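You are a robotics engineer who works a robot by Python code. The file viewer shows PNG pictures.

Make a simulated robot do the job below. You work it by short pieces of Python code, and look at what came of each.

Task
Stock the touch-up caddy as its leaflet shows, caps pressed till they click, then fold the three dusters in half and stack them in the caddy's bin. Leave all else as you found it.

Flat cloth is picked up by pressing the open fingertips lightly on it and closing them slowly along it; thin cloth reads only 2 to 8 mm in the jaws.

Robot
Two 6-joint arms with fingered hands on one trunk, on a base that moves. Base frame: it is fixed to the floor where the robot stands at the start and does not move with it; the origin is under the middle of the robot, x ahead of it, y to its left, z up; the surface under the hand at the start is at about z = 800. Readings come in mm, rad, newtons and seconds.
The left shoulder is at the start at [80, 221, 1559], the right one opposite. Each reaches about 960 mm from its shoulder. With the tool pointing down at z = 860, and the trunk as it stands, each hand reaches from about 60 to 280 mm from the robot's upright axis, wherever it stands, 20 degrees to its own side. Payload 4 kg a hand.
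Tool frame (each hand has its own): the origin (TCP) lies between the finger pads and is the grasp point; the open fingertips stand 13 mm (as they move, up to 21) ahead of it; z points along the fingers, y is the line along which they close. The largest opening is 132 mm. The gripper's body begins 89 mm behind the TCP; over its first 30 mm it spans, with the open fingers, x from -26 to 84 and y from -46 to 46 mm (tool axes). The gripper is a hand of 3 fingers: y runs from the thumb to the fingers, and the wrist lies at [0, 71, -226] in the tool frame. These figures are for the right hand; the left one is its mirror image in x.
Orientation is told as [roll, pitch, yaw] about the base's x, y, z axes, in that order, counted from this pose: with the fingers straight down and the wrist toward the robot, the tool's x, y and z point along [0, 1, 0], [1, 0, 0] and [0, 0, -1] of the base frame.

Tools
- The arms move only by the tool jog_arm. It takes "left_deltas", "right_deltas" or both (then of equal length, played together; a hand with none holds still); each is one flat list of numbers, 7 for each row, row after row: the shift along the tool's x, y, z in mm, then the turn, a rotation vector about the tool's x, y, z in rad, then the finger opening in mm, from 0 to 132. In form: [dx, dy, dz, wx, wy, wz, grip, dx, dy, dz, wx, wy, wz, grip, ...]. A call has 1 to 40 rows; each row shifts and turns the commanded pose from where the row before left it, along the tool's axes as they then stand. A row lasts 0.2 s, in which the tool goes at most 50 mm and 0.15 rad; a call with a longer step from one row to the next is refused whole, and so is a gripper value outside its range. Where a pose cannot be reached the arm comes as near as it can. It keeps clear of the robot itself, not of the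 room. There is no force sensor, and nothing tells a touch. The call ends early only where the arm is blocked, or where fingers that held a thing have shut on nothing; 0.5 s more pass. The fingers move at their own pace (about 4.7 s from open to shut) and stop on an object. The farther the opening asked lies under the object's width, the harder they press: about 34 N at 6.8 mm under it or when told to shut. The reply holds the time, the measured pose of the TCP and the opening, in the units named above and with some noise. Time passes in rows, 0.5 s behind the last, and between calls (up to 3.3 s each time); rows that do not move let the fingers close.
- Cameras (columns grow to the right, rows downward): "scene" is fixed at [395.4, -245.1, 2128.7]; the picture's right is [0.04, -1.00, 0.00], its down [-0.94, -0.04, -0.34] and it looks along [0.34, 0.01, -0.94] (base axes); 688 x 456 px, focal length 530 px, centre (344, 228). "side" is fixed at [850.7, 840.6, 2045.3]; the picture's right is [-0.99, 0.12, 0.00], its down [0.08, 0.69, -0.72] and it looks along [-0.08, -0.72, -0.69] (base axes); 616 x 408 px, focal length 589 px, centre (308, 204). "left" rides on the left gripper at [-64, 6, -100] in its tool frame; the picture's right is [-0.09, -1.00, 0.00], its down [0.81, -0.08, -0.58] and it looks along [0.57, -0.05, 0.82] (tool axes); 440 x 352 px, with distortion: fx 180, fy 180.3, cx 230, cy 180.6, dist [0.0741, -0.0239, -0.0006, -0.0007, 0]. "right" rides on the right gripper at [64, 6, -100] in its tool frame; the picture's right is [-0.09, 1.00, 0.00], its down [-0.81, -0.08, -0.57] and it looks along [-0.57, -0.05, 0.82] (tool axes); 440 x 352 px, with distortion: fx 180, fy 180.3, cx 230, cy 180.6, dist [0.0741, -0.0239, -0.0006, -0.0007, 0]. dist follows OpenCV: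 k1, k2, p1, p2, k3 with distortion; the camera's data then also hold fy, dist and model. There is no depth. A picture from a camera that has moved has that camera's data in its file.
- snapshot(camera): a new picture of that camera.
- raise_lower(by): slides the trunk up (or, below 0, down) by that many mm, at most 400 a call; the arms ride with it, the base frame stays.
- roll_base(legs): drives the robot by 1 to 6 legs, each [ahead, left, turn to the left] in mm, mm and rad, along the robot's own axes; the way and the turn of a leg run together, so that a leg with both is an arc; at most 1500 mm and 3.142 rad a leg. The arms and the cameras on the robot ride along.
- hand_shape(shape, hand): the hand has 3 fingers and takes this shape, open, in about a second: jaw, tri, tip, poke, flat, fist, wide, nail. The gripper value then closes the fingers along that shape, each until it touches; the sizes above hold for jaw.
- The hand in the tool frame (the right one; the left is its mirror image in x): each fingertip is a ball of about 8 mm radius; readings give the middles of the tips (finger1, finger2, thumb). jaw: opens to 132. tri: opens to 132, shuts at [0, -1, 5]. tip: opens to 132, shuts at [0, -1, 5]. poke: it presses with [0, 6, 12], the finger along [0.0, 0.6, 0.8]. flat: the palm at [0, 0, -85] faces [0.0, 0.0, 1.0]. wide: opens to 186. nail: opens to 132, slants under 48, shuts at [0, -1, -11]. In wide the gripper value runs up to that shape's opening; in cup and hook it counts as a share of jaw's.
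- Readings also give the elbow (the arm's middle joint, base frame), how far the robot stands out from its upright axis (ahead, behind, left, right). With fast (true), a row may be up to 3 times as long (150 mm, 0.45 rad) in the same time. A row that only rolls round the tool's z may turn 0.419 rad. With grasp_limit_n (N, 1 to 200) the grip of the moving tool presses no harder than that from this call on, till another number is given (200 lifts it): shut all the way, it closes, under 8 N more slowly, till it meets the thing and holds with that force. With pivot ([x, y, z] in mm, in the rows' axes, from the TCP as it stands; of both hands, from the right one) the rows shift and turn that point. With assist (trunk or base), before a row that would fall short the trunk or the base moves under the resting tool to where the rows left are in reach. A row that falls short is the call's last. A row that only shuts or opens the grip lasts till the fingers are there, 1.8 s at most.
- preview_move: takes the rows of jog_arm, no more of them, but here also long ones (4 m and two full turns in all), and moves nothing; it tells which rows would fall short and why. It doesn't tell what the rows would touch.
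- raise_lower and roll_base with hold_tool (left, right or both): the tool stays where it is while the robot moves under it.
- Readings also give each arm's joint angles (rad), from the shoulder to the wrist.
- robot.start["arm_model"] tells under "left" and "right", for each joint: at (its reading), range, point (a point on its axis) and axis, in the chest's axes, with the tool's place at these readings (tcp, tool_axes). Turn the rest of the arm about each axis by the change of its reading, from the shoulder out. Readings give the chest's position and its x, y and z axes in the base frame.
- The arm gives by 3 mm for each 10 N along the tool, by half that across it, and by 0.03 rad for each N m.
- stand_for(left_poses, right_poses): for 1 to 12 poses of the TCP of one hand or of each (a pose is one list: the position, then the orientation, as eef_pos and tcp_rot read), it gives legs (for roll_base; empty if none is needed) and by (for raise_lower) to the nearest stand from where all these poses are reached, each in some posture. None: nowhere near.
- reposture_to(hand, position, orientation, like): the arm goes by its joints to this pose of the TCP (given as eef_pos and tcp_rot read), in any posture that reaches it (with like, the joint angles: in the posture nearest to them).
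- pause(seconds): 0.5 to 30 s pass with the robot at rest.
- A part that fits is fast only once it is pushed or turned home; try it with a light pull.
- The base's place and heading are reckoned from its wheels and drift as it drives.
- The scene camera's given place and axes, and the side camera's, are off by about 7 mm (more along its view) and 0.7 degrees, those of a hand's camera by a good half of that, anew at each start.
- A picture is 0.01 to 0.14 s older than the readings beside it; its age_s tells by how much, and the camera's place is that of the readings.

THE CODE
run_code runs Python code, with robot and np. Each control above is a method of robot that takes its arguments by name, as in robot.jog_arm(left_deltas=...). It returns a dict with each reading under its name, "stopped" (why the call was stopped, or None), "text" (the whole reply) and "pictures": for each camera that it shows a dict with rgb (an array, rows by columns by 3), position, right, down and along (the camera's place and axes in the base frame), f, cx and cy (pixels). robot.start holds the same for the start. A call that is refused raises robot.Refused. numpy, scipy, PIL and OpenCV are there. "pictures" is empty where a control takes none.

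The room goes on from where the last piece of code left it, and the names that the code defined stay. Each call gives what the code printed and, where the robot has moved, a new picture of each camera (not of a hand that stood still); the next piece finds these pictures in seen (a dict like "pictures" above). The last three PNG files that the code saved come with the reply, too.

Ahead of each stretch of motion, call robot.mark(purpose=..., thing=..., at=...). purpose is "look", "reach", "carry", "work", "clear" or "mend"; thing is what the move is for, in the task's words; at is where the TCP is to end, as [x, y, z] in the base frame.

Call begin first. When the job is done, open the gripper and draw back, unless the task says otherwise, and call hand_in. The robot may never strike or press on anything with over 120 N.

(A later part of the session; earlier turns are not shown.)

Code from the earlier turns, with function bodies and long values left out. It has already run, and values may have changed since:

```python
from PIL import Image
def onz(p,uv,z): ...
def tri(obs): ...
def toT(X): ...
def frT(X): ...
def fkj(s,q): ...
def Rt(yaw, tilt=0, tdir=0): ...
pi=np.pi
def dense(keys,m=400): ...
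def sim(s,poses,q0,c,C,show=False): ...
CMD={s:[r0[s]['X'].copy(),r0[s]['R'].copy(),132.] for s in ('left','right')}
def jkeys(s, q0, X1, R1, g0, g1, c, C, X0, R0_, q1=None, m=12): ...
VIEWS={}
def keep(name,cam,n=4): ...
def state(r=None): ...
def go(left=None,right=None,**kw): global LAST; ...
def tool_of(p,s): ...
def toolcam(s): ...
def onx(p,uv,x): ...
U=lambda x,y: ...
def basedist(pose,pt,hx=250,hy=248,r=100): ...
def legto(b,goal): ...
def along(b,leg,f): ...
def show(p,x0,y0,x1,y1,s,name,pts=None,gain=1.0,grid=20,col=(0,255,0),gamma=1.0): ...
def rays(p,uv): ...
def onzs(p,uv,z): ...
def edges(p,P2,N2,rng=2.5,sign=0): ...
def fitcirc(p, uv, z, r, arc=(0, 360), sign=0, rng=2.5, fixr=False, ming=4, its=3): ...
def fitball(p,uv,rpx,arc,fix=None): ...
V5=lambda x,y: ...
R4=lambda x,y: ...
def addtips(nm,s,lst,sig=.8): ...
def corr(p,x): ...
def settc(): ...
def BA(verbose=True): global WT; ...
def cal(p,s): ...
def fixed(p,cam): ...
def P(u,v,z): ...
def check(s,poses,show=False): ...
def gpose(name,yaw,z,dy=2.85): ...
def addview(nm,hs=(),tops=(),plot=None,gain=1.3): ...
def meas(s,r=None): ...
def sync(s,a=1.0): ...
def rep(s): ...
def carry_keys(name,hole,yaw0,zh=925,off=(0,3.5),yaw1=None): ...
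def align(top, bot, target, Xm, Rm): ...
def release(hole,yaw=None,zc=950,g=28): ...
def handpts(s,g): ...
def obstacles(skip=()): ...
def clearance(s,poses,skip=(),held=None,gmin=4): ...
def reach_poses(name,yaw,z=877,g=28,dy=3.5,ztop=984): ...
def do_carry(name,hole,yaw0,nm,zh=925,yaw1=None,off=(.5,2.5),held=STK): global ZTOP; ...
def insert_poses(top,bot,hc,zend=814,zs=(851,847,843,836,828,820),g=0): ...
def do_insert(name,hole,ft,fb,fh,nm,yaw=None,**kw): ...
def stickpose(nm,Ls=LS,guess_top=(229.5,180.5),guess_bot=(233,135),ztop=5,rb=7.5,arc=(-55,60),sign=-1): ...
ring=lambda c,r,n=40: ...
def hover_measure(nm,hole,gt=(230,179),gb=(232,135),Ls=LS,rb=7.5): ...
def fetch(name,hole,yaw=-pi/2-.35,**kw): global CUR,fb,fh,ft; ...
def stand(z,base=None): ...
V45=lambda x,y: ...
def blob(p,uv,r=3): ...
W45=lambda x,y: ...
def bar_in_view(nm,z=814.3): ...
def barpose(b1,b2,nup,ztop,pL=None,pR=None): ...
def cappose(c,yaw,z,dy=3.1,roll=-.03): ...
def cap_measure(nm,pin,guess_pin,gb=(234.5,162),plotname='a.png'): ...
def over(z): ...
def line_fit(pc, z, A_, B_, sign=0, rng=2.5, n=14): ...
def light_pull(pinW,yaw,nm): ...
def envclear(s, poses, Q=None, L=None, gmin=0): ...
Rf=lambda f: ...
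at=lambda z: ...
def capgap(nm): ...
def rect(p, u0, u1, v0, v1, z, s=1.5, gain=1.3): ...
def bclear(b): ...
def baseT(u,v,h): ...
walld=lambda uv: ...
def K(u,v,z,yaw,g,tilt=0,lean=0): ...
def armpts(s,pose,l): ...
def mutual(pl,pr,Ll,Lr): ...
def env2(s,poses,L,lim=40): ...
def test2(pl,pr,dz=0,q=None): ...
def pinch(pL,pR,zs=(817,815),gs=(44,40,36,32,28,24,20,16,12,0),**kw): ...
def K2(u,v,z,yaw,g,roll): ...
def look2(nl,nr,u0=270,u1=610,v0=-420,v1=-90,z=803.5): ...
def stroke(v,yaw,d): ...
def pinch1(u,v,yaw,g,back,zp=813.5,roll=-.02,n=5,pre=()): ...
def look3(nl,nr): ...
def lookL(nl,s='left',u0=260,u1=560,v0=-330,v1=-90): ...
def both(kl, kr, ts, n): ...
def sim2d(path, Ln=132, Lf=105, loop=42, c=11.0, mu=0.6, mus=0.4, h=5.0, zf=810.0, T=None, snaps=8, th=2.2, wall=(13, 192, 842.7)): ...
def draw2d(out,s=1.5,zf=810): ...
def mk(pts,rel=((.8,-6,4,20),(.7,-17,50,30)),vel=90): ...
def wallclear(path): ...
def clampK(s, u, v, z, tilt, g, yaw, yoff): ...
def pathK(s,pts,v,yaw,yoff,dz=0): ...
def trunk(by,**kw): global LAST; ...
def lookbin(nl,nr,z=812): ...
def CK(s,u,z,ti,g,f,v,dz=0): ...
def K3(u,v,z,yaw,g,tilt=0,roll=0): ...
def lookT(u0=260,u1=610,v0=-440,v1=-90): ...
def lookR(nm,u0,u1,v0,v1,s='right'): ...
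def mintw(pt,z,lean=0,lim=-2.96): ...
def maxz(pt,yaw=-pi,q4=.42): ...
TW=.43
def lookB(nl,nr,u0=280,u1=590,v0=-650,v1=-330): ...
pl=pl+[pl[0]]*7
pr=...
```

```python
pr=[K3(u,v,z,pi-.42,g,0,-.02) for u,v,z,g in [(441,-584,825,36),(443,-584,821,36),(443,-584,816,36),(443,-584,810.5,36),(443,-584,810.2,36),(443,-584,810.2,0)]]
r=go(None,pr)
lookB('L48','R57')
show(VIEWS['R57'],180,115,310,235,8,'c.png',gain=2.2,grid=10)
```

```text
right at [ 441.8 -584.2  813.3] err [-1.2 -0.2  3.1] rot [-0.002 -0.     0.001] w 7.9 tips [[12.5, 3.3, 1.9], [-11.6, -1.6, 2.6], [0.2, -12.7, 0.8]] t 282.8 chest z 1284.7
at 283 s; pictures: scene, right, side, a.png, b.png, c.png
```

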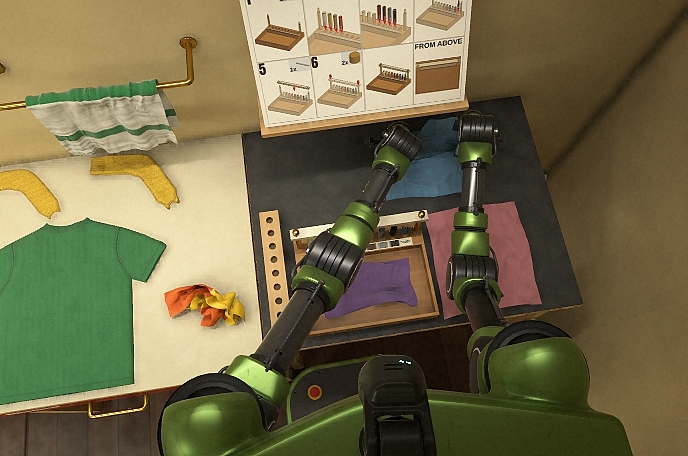

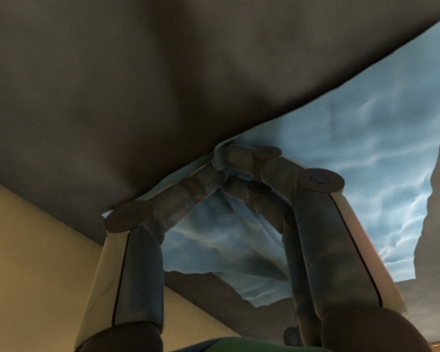

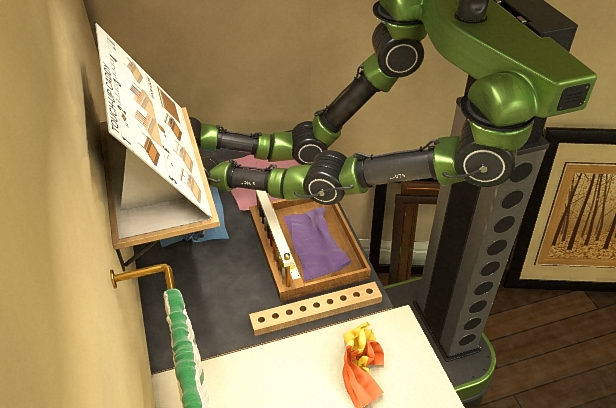

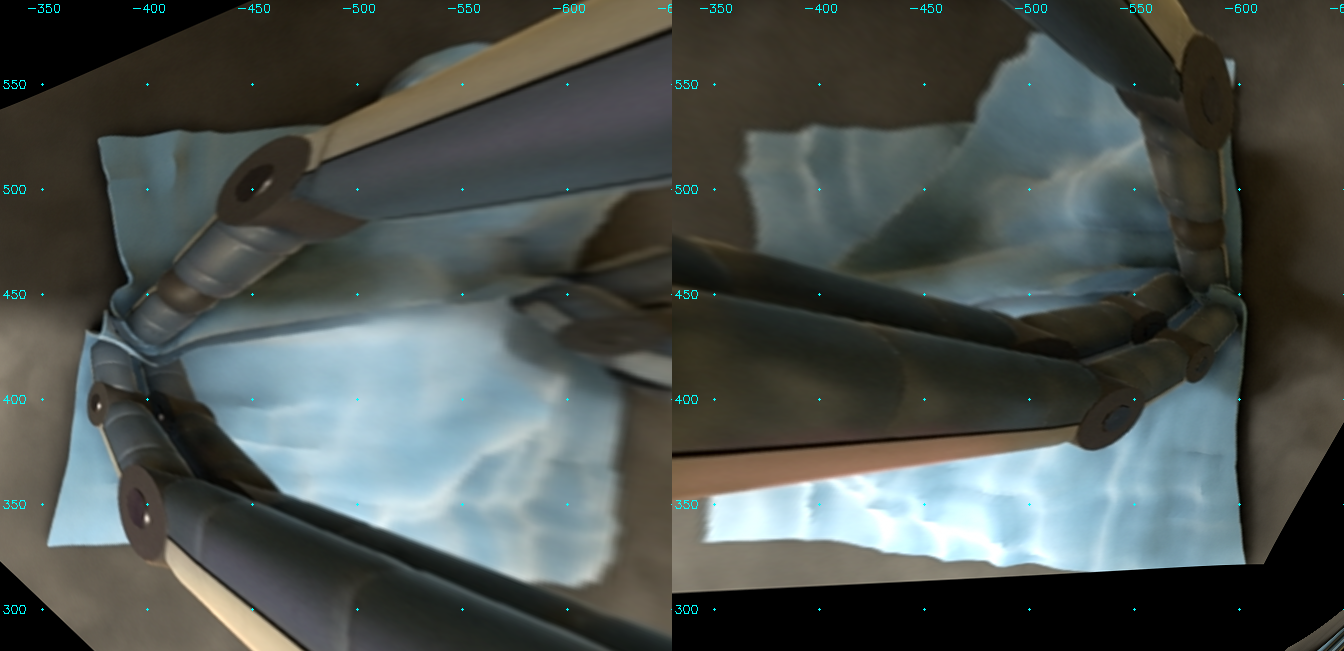

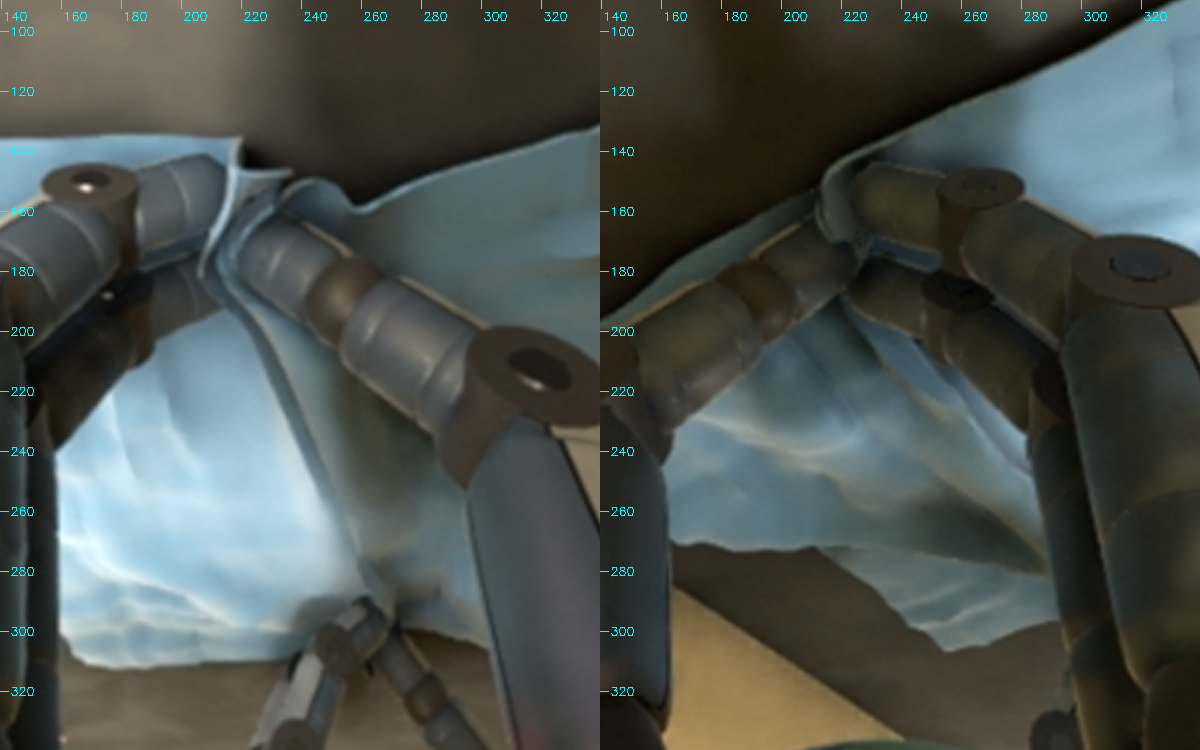

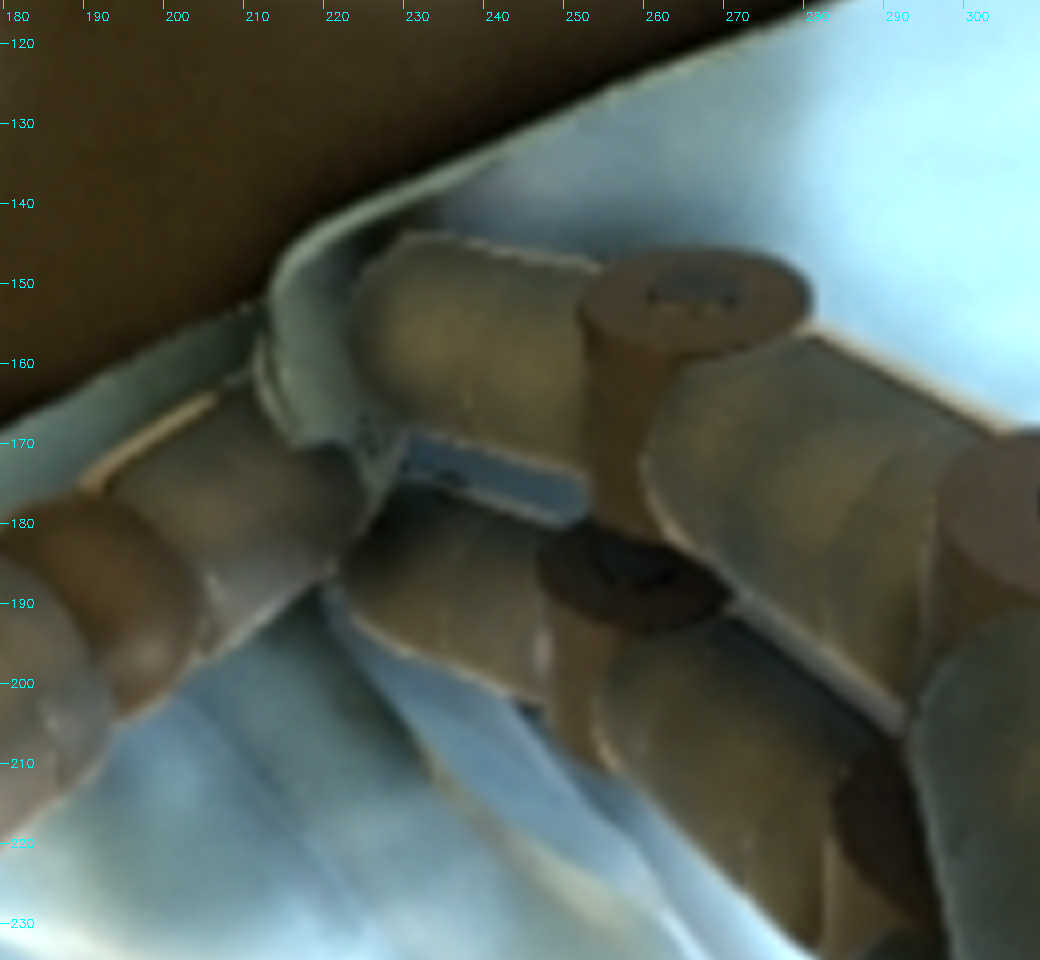

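```python
robot.mark(purpose='work',thing='blue duster (lift it by the midline so it folds in half)',at=[float(v) for v in frT((305,-490,905))])
OFF={'left':np.array([0,10,3.]),'right':np.array([5,-6,2.])}
def CL(s,u,v,z,yaw,tilt=0,g=0,f=1):
    R=Rt(yaw,tilt,0); return (frT((u,v,z))-R@(OFF[s]*[f,f,1]),R,g)
def clamp(s,pose=None):
    X,R=(pose or CMD[s])[:2]; return toT(X+R@OFF[s])
print(clamp('left'),clamp('right'))
kl=[tuple(CMD['left']),CL('left',428,-391,820,-pi-.24),CL('left',402,-372,840,-pi-.2),CL('left',368,-343,862,-pi-.15,.02)]
kr=[tuple(CMD['right']),CL('right',443,-591,818,pi-.42),CL('right',412,-573,839,pi-.41),CL('right',372,-546,860,pi-.39,.02)]
pl,pr=both(kl,kr,[0,.18,.6,1],7); q=test2(pl,pr)
print([round(float(np.linalg.norm(clamp('left',a)-clamp('right',b)))) for a,b in zip(pl,pr)])
assert q['right'][6]>-2.99
r=go(pl,pr)
look3('L49','R58')
```

```text
[ 430.326 -391.53   808.95 ] [ 446.402 -590.995  808.08 ]
left n 7 err 0.0 maxdq 0.20 qmin [-0.64  0.67  0.38 -0.34 -1.26 -2.66] qmax [-0.63  1.04  1.24 -0.31 -0.79 -2.6 ] elbow zmin 1014 wrist umax 370
 env {'shelf': (23, 3, 'arm')}
right n 7 err 0.0 maxdq 0.10 qmin [ 0.19  0.36  1.27 -0.13 -1.39 -2.96] qmax [ 0.24  0.56  1.73 -0.13 -1.16 -2.95] elbow zmin 948 wrist umax 380
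 env {'shelf': (28, 3, 'arm')}
mutual [64. 63. 62. 62. 62. 62. 62.]
[201, 201, 201, 201, 202, 203, 203]
left at [ 376.3 -343.7  865.3] err [-1.5  0.8  0.1] rot [ 0.002 -0.002  0.005] w 6.9 tips [[-11.8, 19.3, 3.8], [11.8, 17.6, 4.6], [0.1, 1.1, 1.6]] t 284.7 chest z 1284.7
right at [ 366.8 -539.1  862.8] err [-1.5  0.   0.9] rot [-0.002 -0.002  0.002] w 6.2 tips [[12.4, 1.6, 1.4], [-11.6, -1.6, 2.6], [-0.1, -11.8, 2.4]] t 284.7 chest z 1284.7
at 285 s; pictures: scene, right, left, side, b.png, c.png
```

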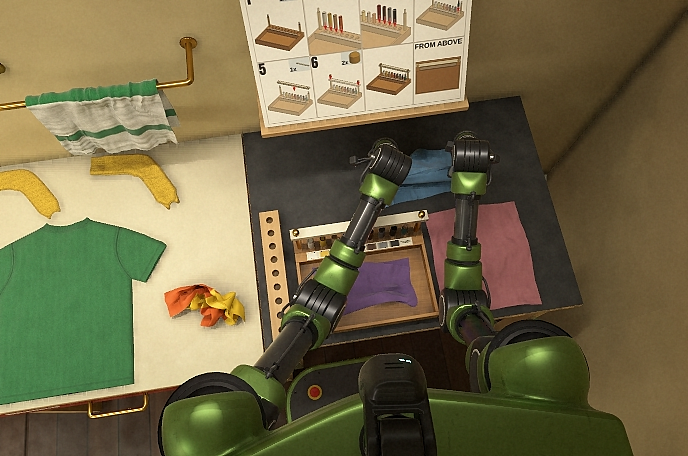

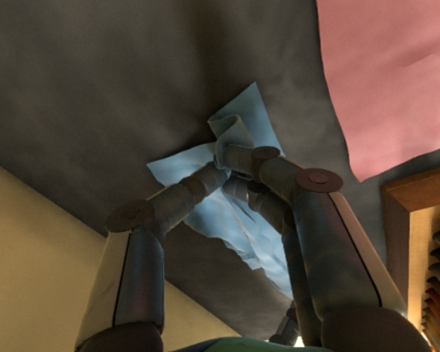

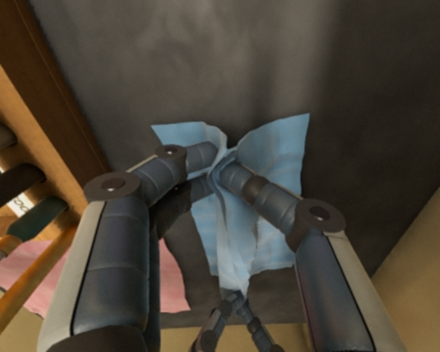

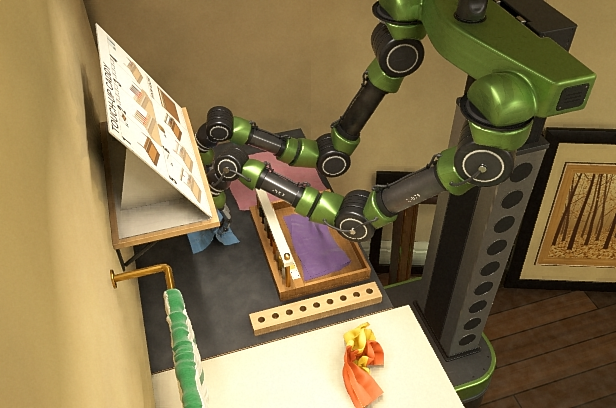

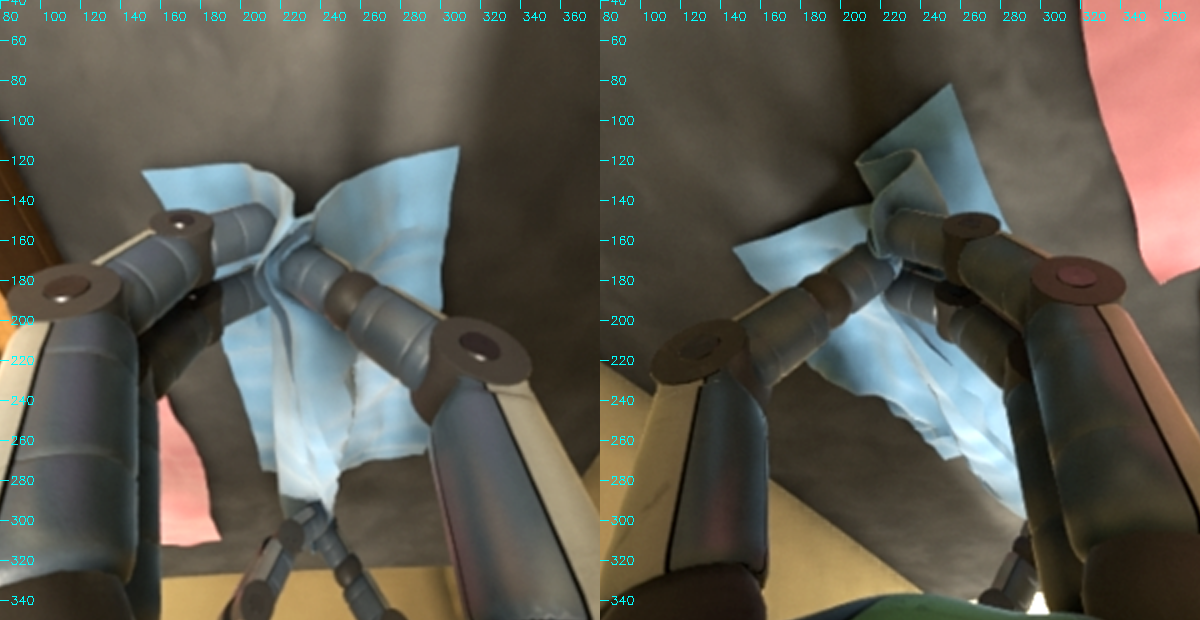

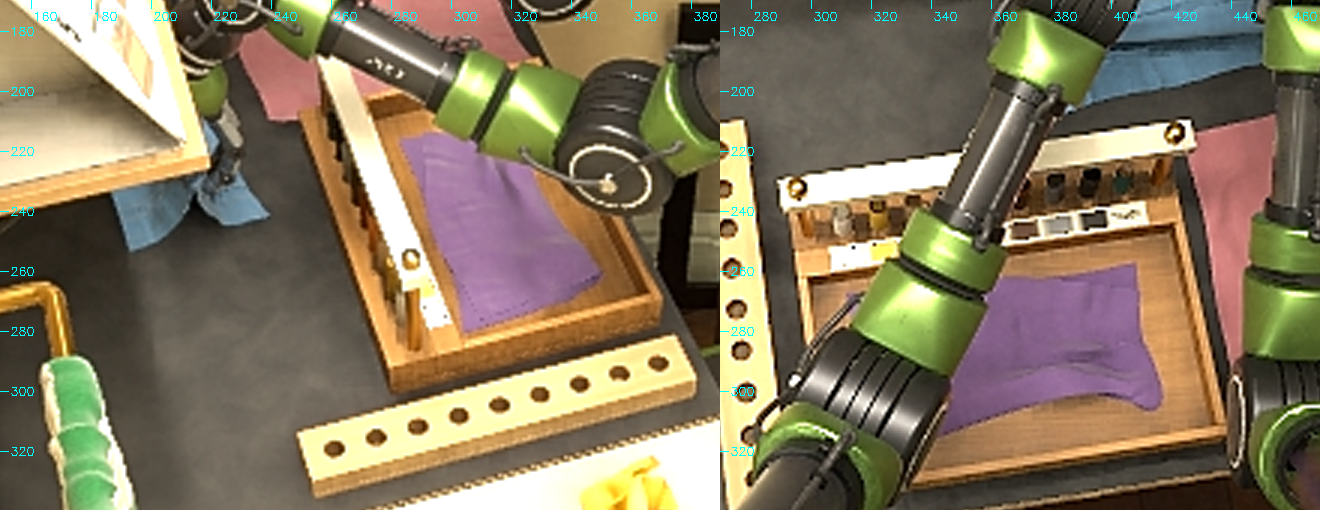

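```python
kl=[tuple(CMD['left']),CL('left',335,-310,882,-pi-.1,.04),CL('left',312,-270,905,-pi-.05,.06)]
kr=[tuple(CMD['right']),CL('right',336,-515,881,pi-.36,.04),CL('right',312,-477,905,pi-.3,.06)]
pl,pr=both(kl,kr,[0,.5,1],5); q=test2(pl,pr); st_=state()
for s,p_ in (('left',pl),('right',pr)):
    ps=[(p_[-1][0]+[0,0,dz],p_[-1][1],0) for dz in np.linspace(0,205,20)]
    L=[toT(fkj(s,q[s])[2]@st_['C'].T+st_['chest']+[0,0,dz]) for dz in np.linspace(0,205,20)]; env2(s,ps,L)
```

```text
left n 5 err 0.0 maxdq 0.12 qmin [-0.64  0.46  1.32 -0.37 -1.5  -2.69] qmax [-0.61  0.63  1.71 -0.34 -1.3  -2.66] elbow zmin 966 wrist umax 292
 env {'bar': (24, 4, 'hand'), 'sticks': (32, 4, 'hand')}
right n 5 err 0.0 maxdq 0.09 qmin [ 0.07  0.23  1.8  -0.15 -1.56 -2.96] qmax [ 0.18  0.33  2.07 -0.13 -1.42 -2.96] elbow zmin 928 wrist umax 286
 env {'bar': (25, 4, 'hand'), 'capR': (33, 4, 'hand'), 'sticks': (36, 4, 'hand'), 'front': (37, 2, 'arm'), 'sideR': (37, 2, 'arm')}
mutual [63. 63. 65. 66. 67.]
 env {'shelf': (8, 17, 'hand'), 'leaflet': (21, 19, 'hand'), 'bar': (24, 0, 'hand'), 'sticks': (32, 0, 'hand')}
 env {'shelf': (24, 18, 'hand'), 'leaflet': (37, 19, 'hand'), 'bar': (25, 0, 'hand'), 'capR': (33, 0, 'hand'), 'sticks': (36, 0, 'hand'), 'front': (37, 0, 'arm'), 'sideR': (37, 0, 'arm')}
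at 285 s; pictures: none, as the robot has not moved
```

```python
kl=[tuple(CMD['left']),CL('left',331,-310,882,-pi-.1,.04),CL('left',304,-270,905,-pi-.05,.05)]
kr=[tuple(CMD['right']),CL('right',332,-514,881,pi-.365,.04),CL('right',304,-476,905,pi-.305,.05)]
pl,pr=both(kl,kr,[0,.5,1],5); q=test2(pl,pr)
r=go(pl,pr); assert not r['stopped']
robot.mark(purpose='carry',thing='blue duster, folded, onto the purple one in the bin',at=[float(v) for v in frT((58,-356,845))])
trunk(205)
keep('L50','left'); keep('R59','right'); keep('sd','side',8); keep('sc','scene',8)
a=show(VIEWS['L50'],160,40,310,330,3,'a.png',gain=1.4); b=show(VIEWS['R59'],160,40,330,330,3,'a.png',gain=1.5); Image.fromarray(np.hstack([a,b])).save('a.png')
show(VIEWS['sd'],190,130,290,260,7,'b.png',gain=1.4,grid=10)
show(VIEWS['sc'],330,110,490,230,6,'c.png',gain=1.8,grid=10)
```

```text
left n 5 err 0.0 maxdq 0.13 qmin [-0.64  0.45  1.33 -0.37 -1.52 -2.69] qmax [-0.61  0.62  1.73 -0.34 -1.31 -2.66] elbow zmin 964 wrist umax 291
 env {'bar': (17, 4, 'hand'), 'sticks': (25, 4, 'hand')}
right n 5 err 0.0 maxdq 0.09 qmin [ 0.07  0.22  1.8  -0.15 -1.57 -2.96] qmax [ 0.18  0.33  2.09 -0.13 -1.42 -2.96] elbow zmin 927 wrist umax 285
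 env {'bar': (19, 4, 'hand'), 'capR': (27, 4, 'hand'), 'sticks': (31, 4, 'hand'), 'front': (37, 1, 'arm'), 'sideR': (37, 1, 'arm')}
mutual [62. 62. 63. 65. 66.]
left at [ 313.1 -270.   908.7] err [-0.8  0.5  0.2] rot [-0.002  0.001 -0.001] w 6.8 tips [[-11.8, 19.3, 3.8], [11.8, 17.6, 4.6], [0.1, 1.1, 1.6]] t 286.4 chest z 1284.7
right at [ 298.  -469.1  907.8] err [-1.6  0.3  1. ] rot [ 0.001 -0.002  0.003] w 6.0 tips [[12.5, 1.3, 3.3], [-11.6, -1.6, 2.6], [-0.1, -11.8, 2.4]] t 286.4 chest z 1284.7
trunk rose 204.4 None
 meas [ 312.66 -270.01 1112.8 ] err [-1.17  0.49 -0.7 ] [-0.002  0.003 -0.001]
 meas [ 298.29 -469.35 1112.1 ] err [-1.39  0.07  0.31] [ 0.004 -0.001  0.004]
at 291 s; pictures: scene, right, left, side, a.png, b.png, c.png
```

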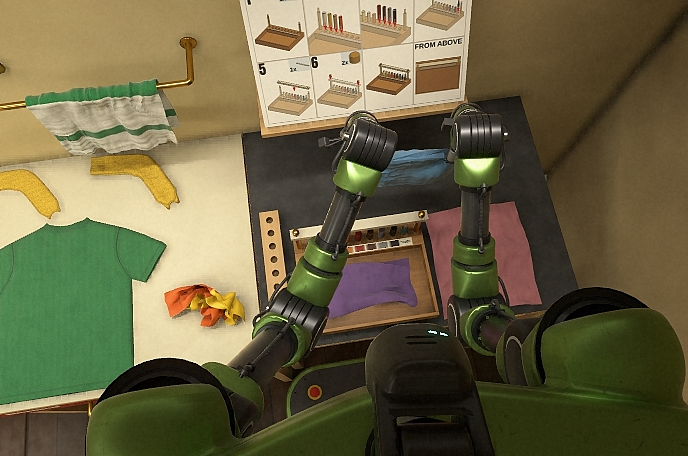

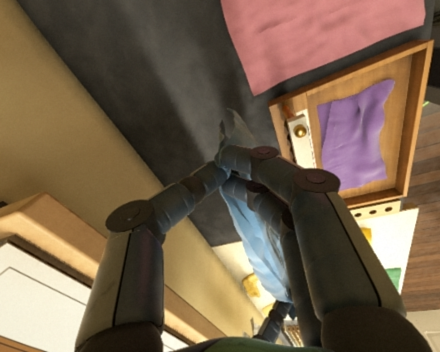

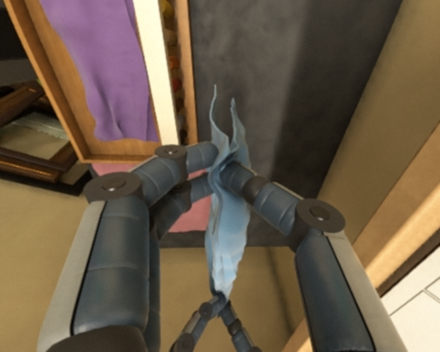

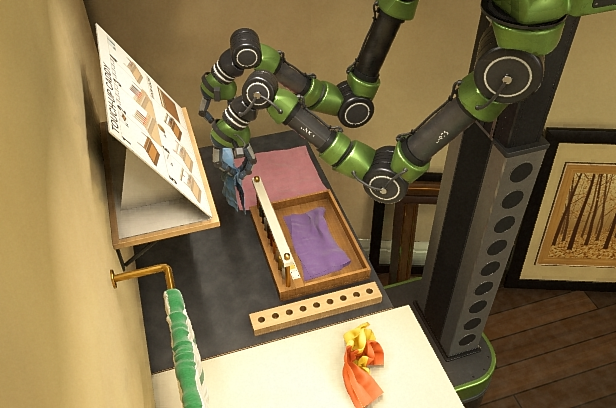

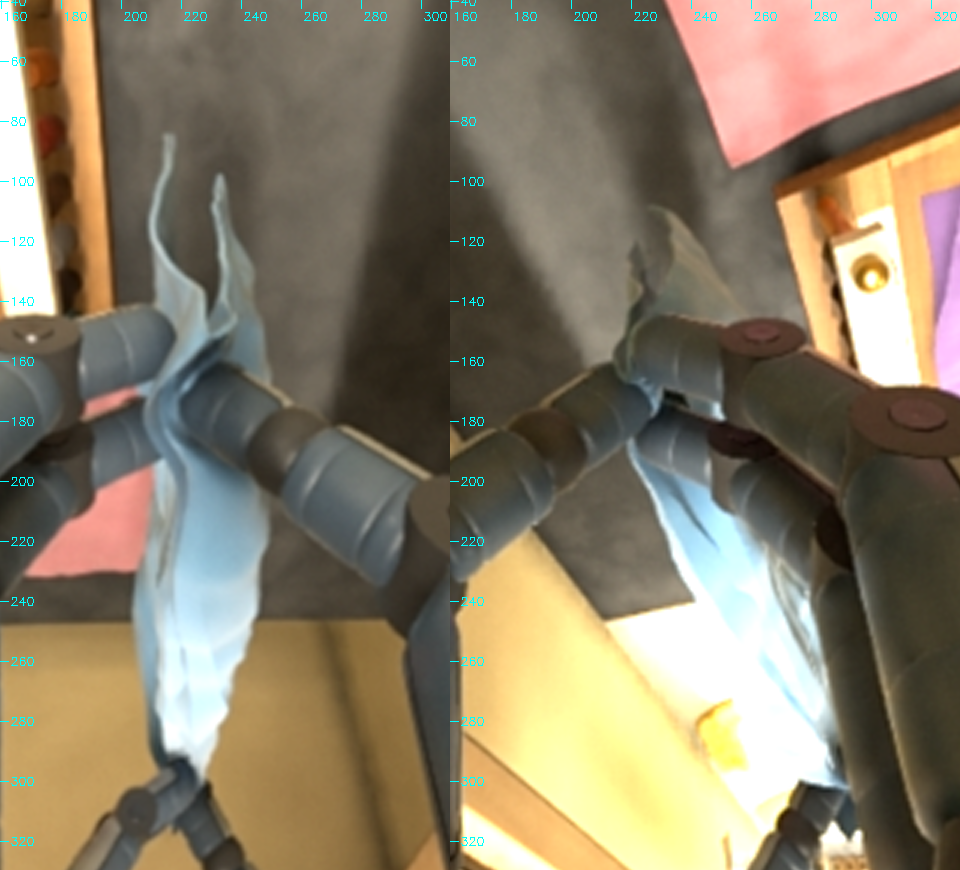

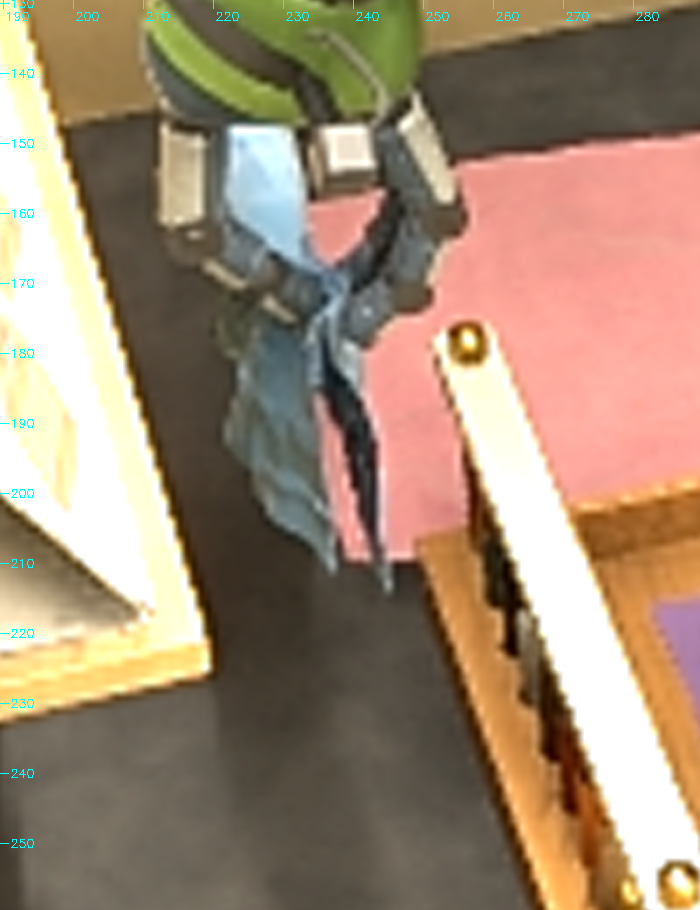

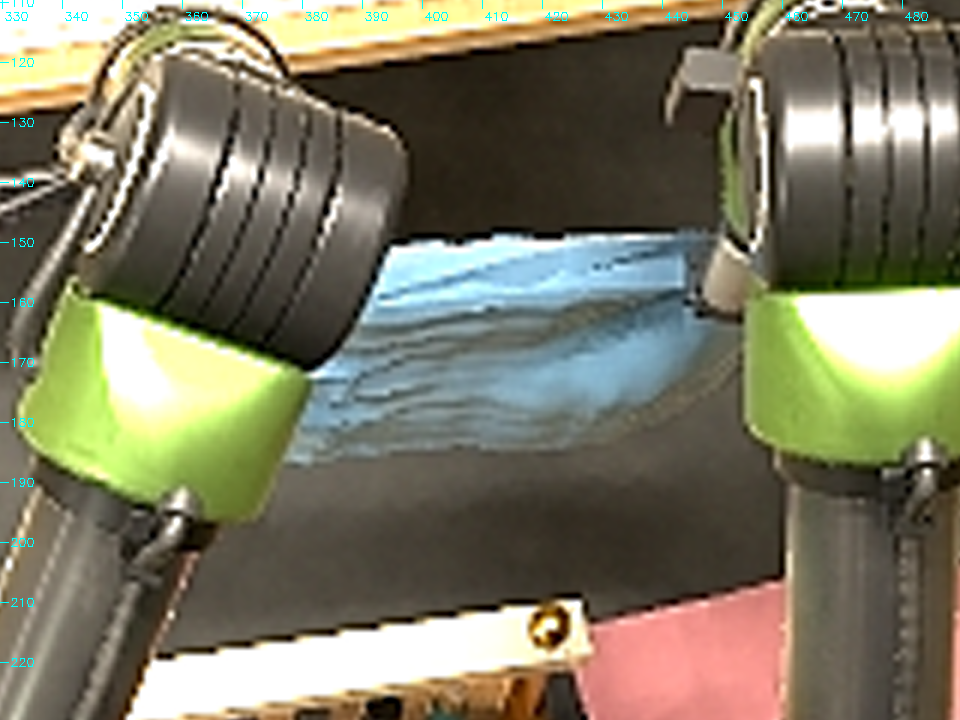

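```python
keep('L51','left',6); keep('R60','right',6); keep('sd','side',8)
pL=cal(VIEWS['L51'],'left'); pR=cal(VIEWS['R60'],'right'); pS=fixed(VIEWS['sd'],'side'); pC=fixed(VIEWS['sc'],'scene')
for nm,a,b in [('near corner',(215.5,84),(245,214.5)),('far corner',(233,97.5),(237,212))]:
    X,e=tri([(pL,a),(pS,b)]); print(nm,toT(X).round(1),e)
for uv in [(226,108.5),(221.5,120)]:
    print(uv,[toT(onz(pR,uv,z)).round(0).tolist() for z in (970,990,1010)])
for uv in [(380,186.5),(400,185),(420,184.5),(440,180)]:
    print(uv,[toT(onz(pC,uv,z)).round(0).tolist() for z in (970,990,1010)])
a=show(VIEWS['L51'],195,70,275,200,7,'a.png',gain=1.6,grid=10); b=show(VIEWS['R60'],195,90,275,220,7,'a.png',gain=2.2,grid=10); Image.fromarray(np.hstack([a,b])).save('a.png')
```

```text
near corner [ 297.9 -233.9 1000.2] [0.3, 0.3]
far corner [ 315.9 -244.9 1004.3] [0.0, 0.0]
(226, 108.5) [[311.0, -479.0, 970.0], [307.0, -483.0, 990.0], [304.0, -487.0, 1010.0]]
(221.5, 120) [[322.0, -467.0, 970.0], [318.0, -473.0, 990.0], [313.0, -478.0, 1010.0]]
(380, 186.5) [[306.0, -321.0, 970.0], [298.0, -318.0, 990.0], [289.0, -315.0, 1010.0]]
(400, 185) [[302.0, -369.0, 970.0], [294.0, -365.0, 990.0], [286.0, -362.0, 1010.0]]
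(420, 184.5) [[296.0, -416.0, 970.0], [288.0, -412.0, 990.0], [279.0, -407.0, 1010.0]]
(440, 180) [[300.0, -466.0, 970.0], [291.0, -461.0, 990.0], [283.0, -455.0, 1010.0]]
at 291 s; pictures: a.png
```

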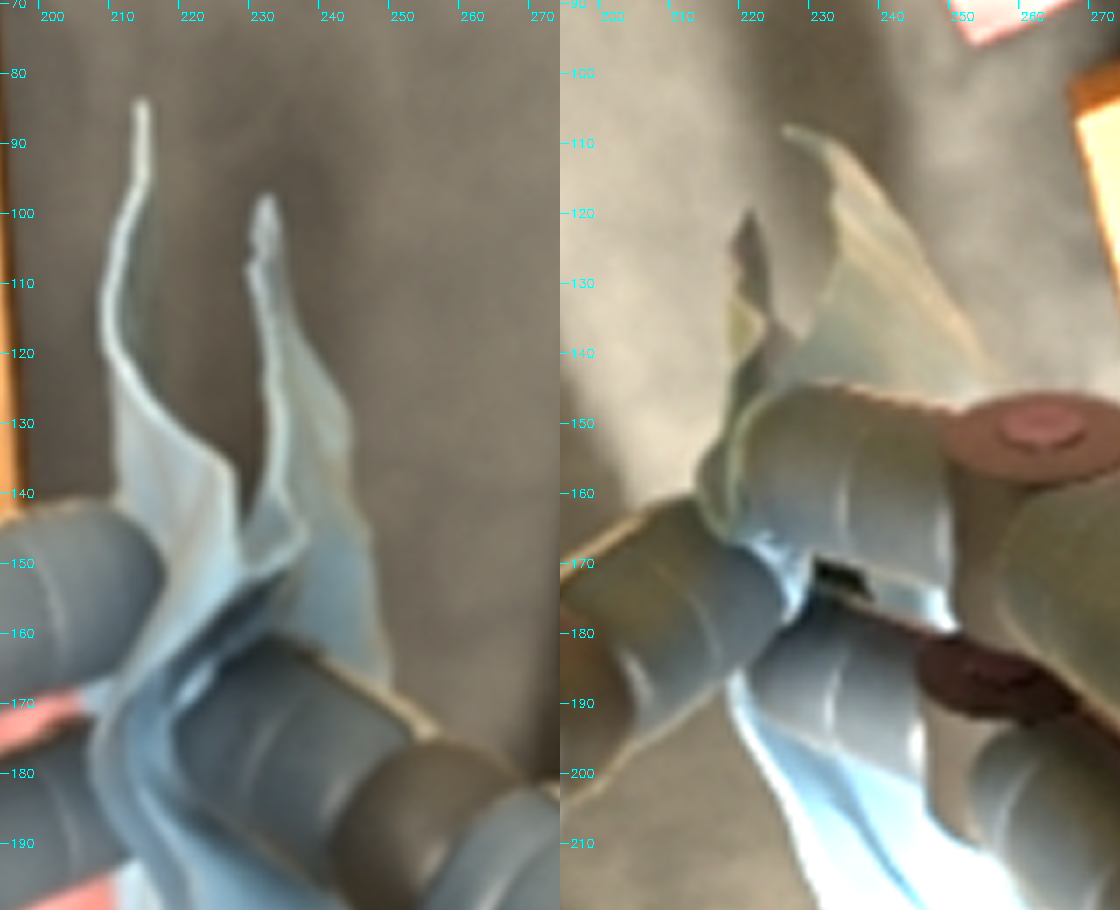

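```python
kl=[tuple(CMD['left']),CL('left',268,-222,1108,-pi-.04,.07),CL('left',212,-178,1100,-pi-.04,.12),CL('left',182,-165,1055,-pi-.04,.1),CL('left',178,-163,995,-pi-.04,.05),CL('left',177,-163,952,-pi-.04,0)]
kr=[tuple(CMD['right']),CL('right',268,-428,1116,pi-.28,.07),CL('right',212,-384,1116,pi-.25,.12),CL('right',182,-371,1073,pi-.25,.1),CL('right',178,-369,1013,pi-.25,.05),CL('right',177,-369,970,pi-.25,0)]
pl,pr=both(kl,kr,[0,.22,.46,.64,.85,1],15); q=test2(pl,pr)
kl2=[kl[-1],CL('left',159,-163,928,-pi-.04,0),CL('left',135,-163,903,-pi-.04,.05),CL('left',120,-163,888,-pi-.04,.08)]
kr2=[kr[-1],CL('right',159,-369,946,pi-.25,0),CL('right',134,-369,920,pi-.25,.05),CL('right',118,-369,904,pi-.25,.08)]
pl2,pr2=both(kl2,kr2,[0,.35,.75,1],6); test2(pl2,pr2,0,q);
```

```text
left n 15 err 0.1 maxdq 0.09 qmin [-0.61 -0.08  1.77 -0.39 -1.57 -2.76] qmax [-0.56  0.43  2.22 -0.34 -1.27 -2.63] elbow zmin 1113 wrist umax 227
 env {'shelf': (19, 0, 'hand'), 'leaflet': (32, 0, 'hand'), 'bar': (7, 14, 'hand'), 'sticks': (20, 14, 'hand')}
right n 15 err 0.0 maxdq 0.07 qmin [-0.28 -0.22  2.11 -0.35 -1.62 -2.95] qmax [ 0.05  0.21  2.41 -0.16 -1.31 -2.64] elbow zmin 1112 wrist umax 216
 env {'shelf': (36, 0, 'hand'), 'bar': (30, 14, 'hand'), 'capR': (35, 14, 'hand')}
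mutual [66. 66. 66. 67. 68. 68. 70. 70. 70. 70. 70. 70. 70. 70. 70.]
left n 6 err 0.0 maxdq 0.06 qmin [-0.7  -0.26  1.93 -0.51 -1.25 -2.61] qmax [-0.56 -0.1   1.96 -0.34 -1.06 -2.38] elbow zmin 1112 wrist umax 111
 env {'bar': (6, 0, 'hand'), 'sticks': (18, 1, 'hand')}
right n 6 err 0.0 maxdq 0.07 qmin [-0.36 -0.45  2.1  -0.48 -1.29 -2.63] qmax [-0.27 -0.24  2.14 -0.34 -1.02 -2.41] elbow zmin 1116 wrist umax 99
 env {'bar': (29, 0, 'hand'), 'capR': (34, 1, 'hand')}
mutual [70. 70. 70. 70. 70. 70.]
at 291 s; pictures: none, as the robot has not moved
```

```python
kl[-2]=CL('left',177,-163,995,-pi-.04,.09); kl[-1]=CL('left',175,-163,953,-pi-.04,.08)
kr[-1]=CL('right',175,-369,971,pi-.25,.03)
pl,pr=both(kl,kr,[0,.22,.46,.64,.85,1],16); q=test2(pl,pr)
r=go(pl,pr)
lookbin('L52','R61',817)
```

```text
left n 16 err 0.0 maxdq 0.09 qmin [-0.61 -0.13  1.76 -0.4  -1.57 -2.76] qmax [-0.57  0.43  2.22 -0.36 -1.2  -2.58] elbow zmin 1113 wrist umax 227
 env {'shelf': (19, 0, 'hand'), 'leaflet': (32, 0, 'hand'), 'bar': (11, 15, 'hand'), 'sticks': (23, 15, 'hand')}
right n 16 err 0.0 maxdq 0.07 qmin [-0.28 -0.24  2.11 -0.35 -1.62 -2.95] qmax [ 0.05  0.21  2.41 -0.16 -1.28 -2.62] elbow zmin 1112 wrist umax 216
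 env {'shelf': (35, 0, 'hand'), 'bar': (32, 15, 'hand'), 'capR': (38, 15, 'hand')}
mutual [66. 66. 66. 67. 67. 68. 69. 70. 70. 70. 70. 70. 70. 70. 70. 70.]
left at [ 182.9 -162.6  958.3] err [-1.8  0.8  1.5] rot [ 0.002 -0.002  0.004] w 6.8 tips [[-11.8, 19.3, 3.8], [11.8, 17.6, 4.6], [0.1, 1.1, 1.6]] t 294.3 chest z 1489.1
right at [ 169.4 -362.   975.2] err [-1.   0.7  2.3] rot [ 0.003 -0.005  0.004] w 4.4 tips [[12.5, 1.3, 3.3], [-11.9, -0.4, 4.1], [0.3, -13.9, 2.1]] t 294.3 chest z 1489.1
at 294 s; pictures: scene, right, left, side, a.png, b.png
```

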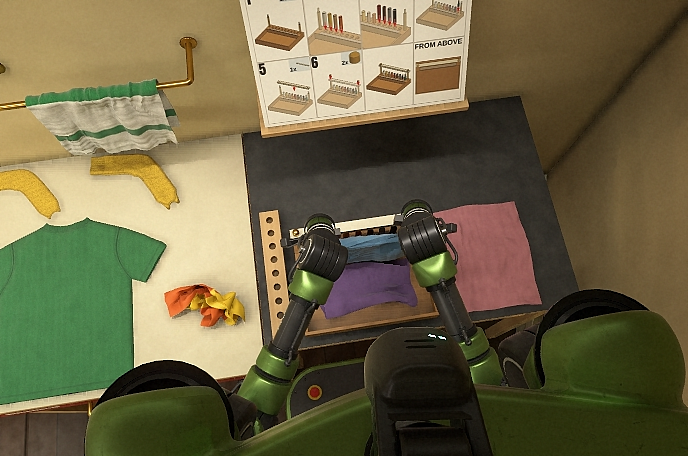

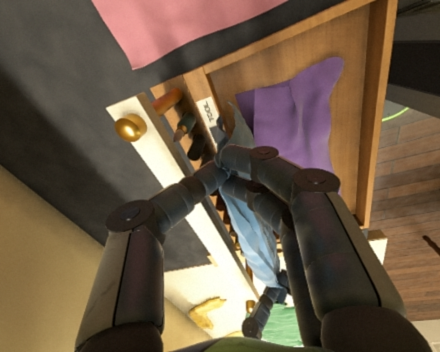

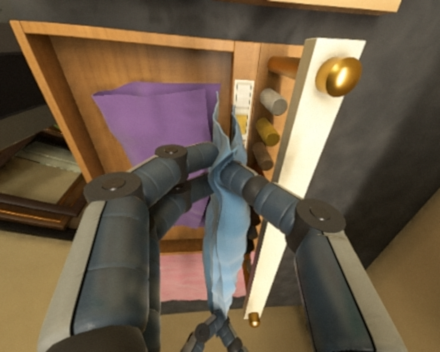

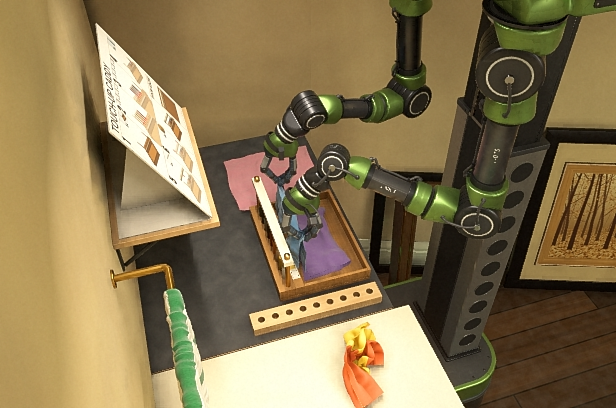

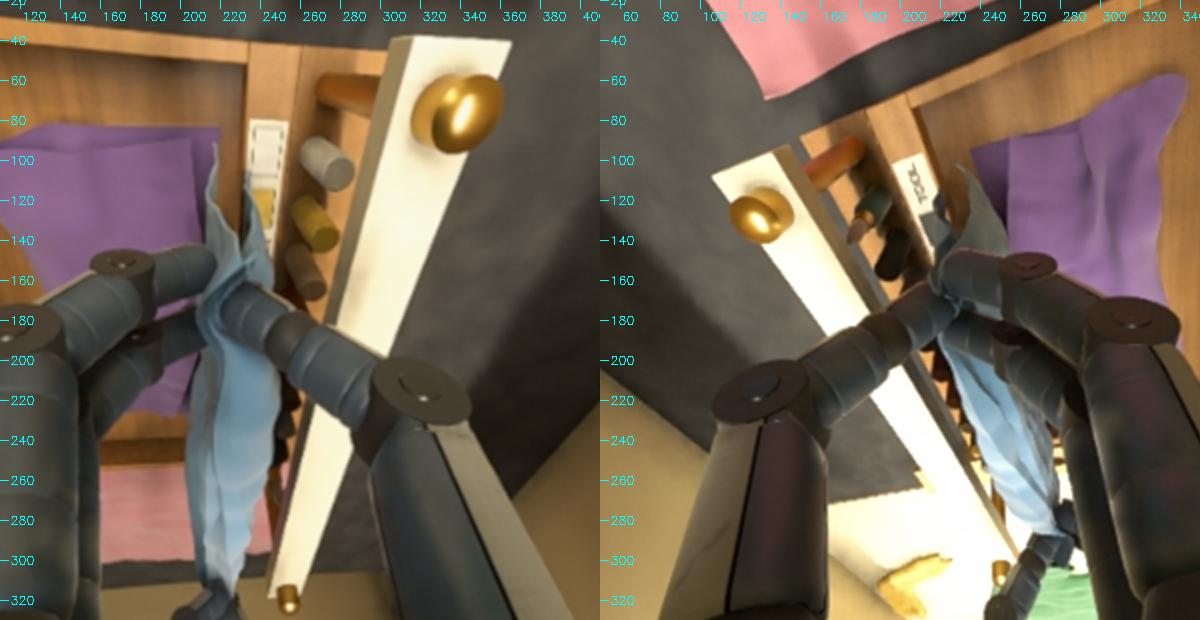

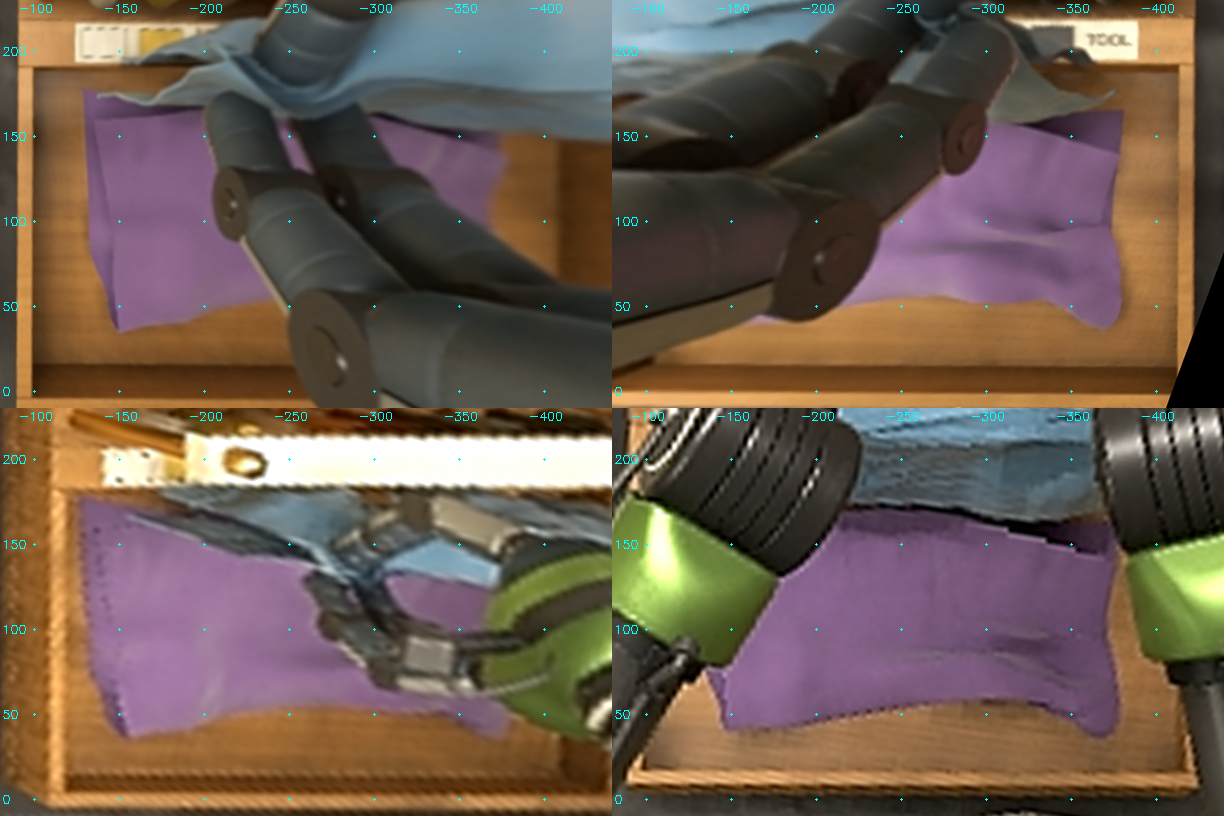

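```python
kl2=[tuple(CMD['left']),CL('left',166,-163,936,-pi-.04,.08),CL('left',151,-163,917,-pi-.04,.08),CL('left',130,-163,897,-pi-.04,.1),CL('left',115,-163,884,-pi-.04,.12)]
kr2=[tuple(CMD['right']),CL('right',166,-369,953,pi-.25,.03),CL('right',151,-369,934,pi-.25,.04),CL('right',128,-369,912,pi-.25,.07),CL('right',112,-369,898,pi-.25,.1)]
pl2,pr2=both(kl2,kr2,[0,.22,.48,.79,1],7); test2(pl2,pr2)
r=go(pl2,pr2)
lookbin('L53','R62',818)
show(VIEWS['sd'],272,195,352,290,10,'c.png',gain=1.4,grid=10)
```

```text
left n 7 err 0.0 maxdq 0.06 qmin [-0.73 -0.29  1.92 -0.57 -1.18 -2.57] qmax [-0.59 -0.14  1.98 -0.41 -1.03 -2.31] elbow zmin 1113 wrist umax 93
 env {'bar': (9, 1, 'hand'), 'sticks': (20, 1, 'hand')}
right n 7 err 0.0 maxdq 0.06 qmin [-0.37 -0.47  2.09 -0.5  -1.25 -2.62] qmax [-0.27 -0.25  2.14 -0.35 -0.98 -2.37] elbow zmin 1117 wrist umax 92
 env {'bar': (28, 1, 'hand'), 'capR': (34, 1, 'hand')}
mutual [70. 70. 70. 70. 69. 69. 69.]
left at [ 122.9 -162.2  889.9] err [-1.7  1.2  1.7] rot [-0.005  0.     0.002] w 6.8 tips [[-11.8, 19.3, 3.8], [11.8, 17.6, 4.6], [0.1, 1.1, 1.6]] t 296.5 chest z 1489.1
right at [ 106.8 -362.   901.5] err [-0.4  0.7  2. ] rot [ 0.003 -0.002  0.004] w 4.4 tips [[12.5, 1.3, 3.3], [-11.9, -0.4, 4.1], [0.3, -13.9, 2.1]] t 296.5 chest z 1489.1
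at 296 s; pictures: scene, right, left, side, a.png, b.png, c.png
```

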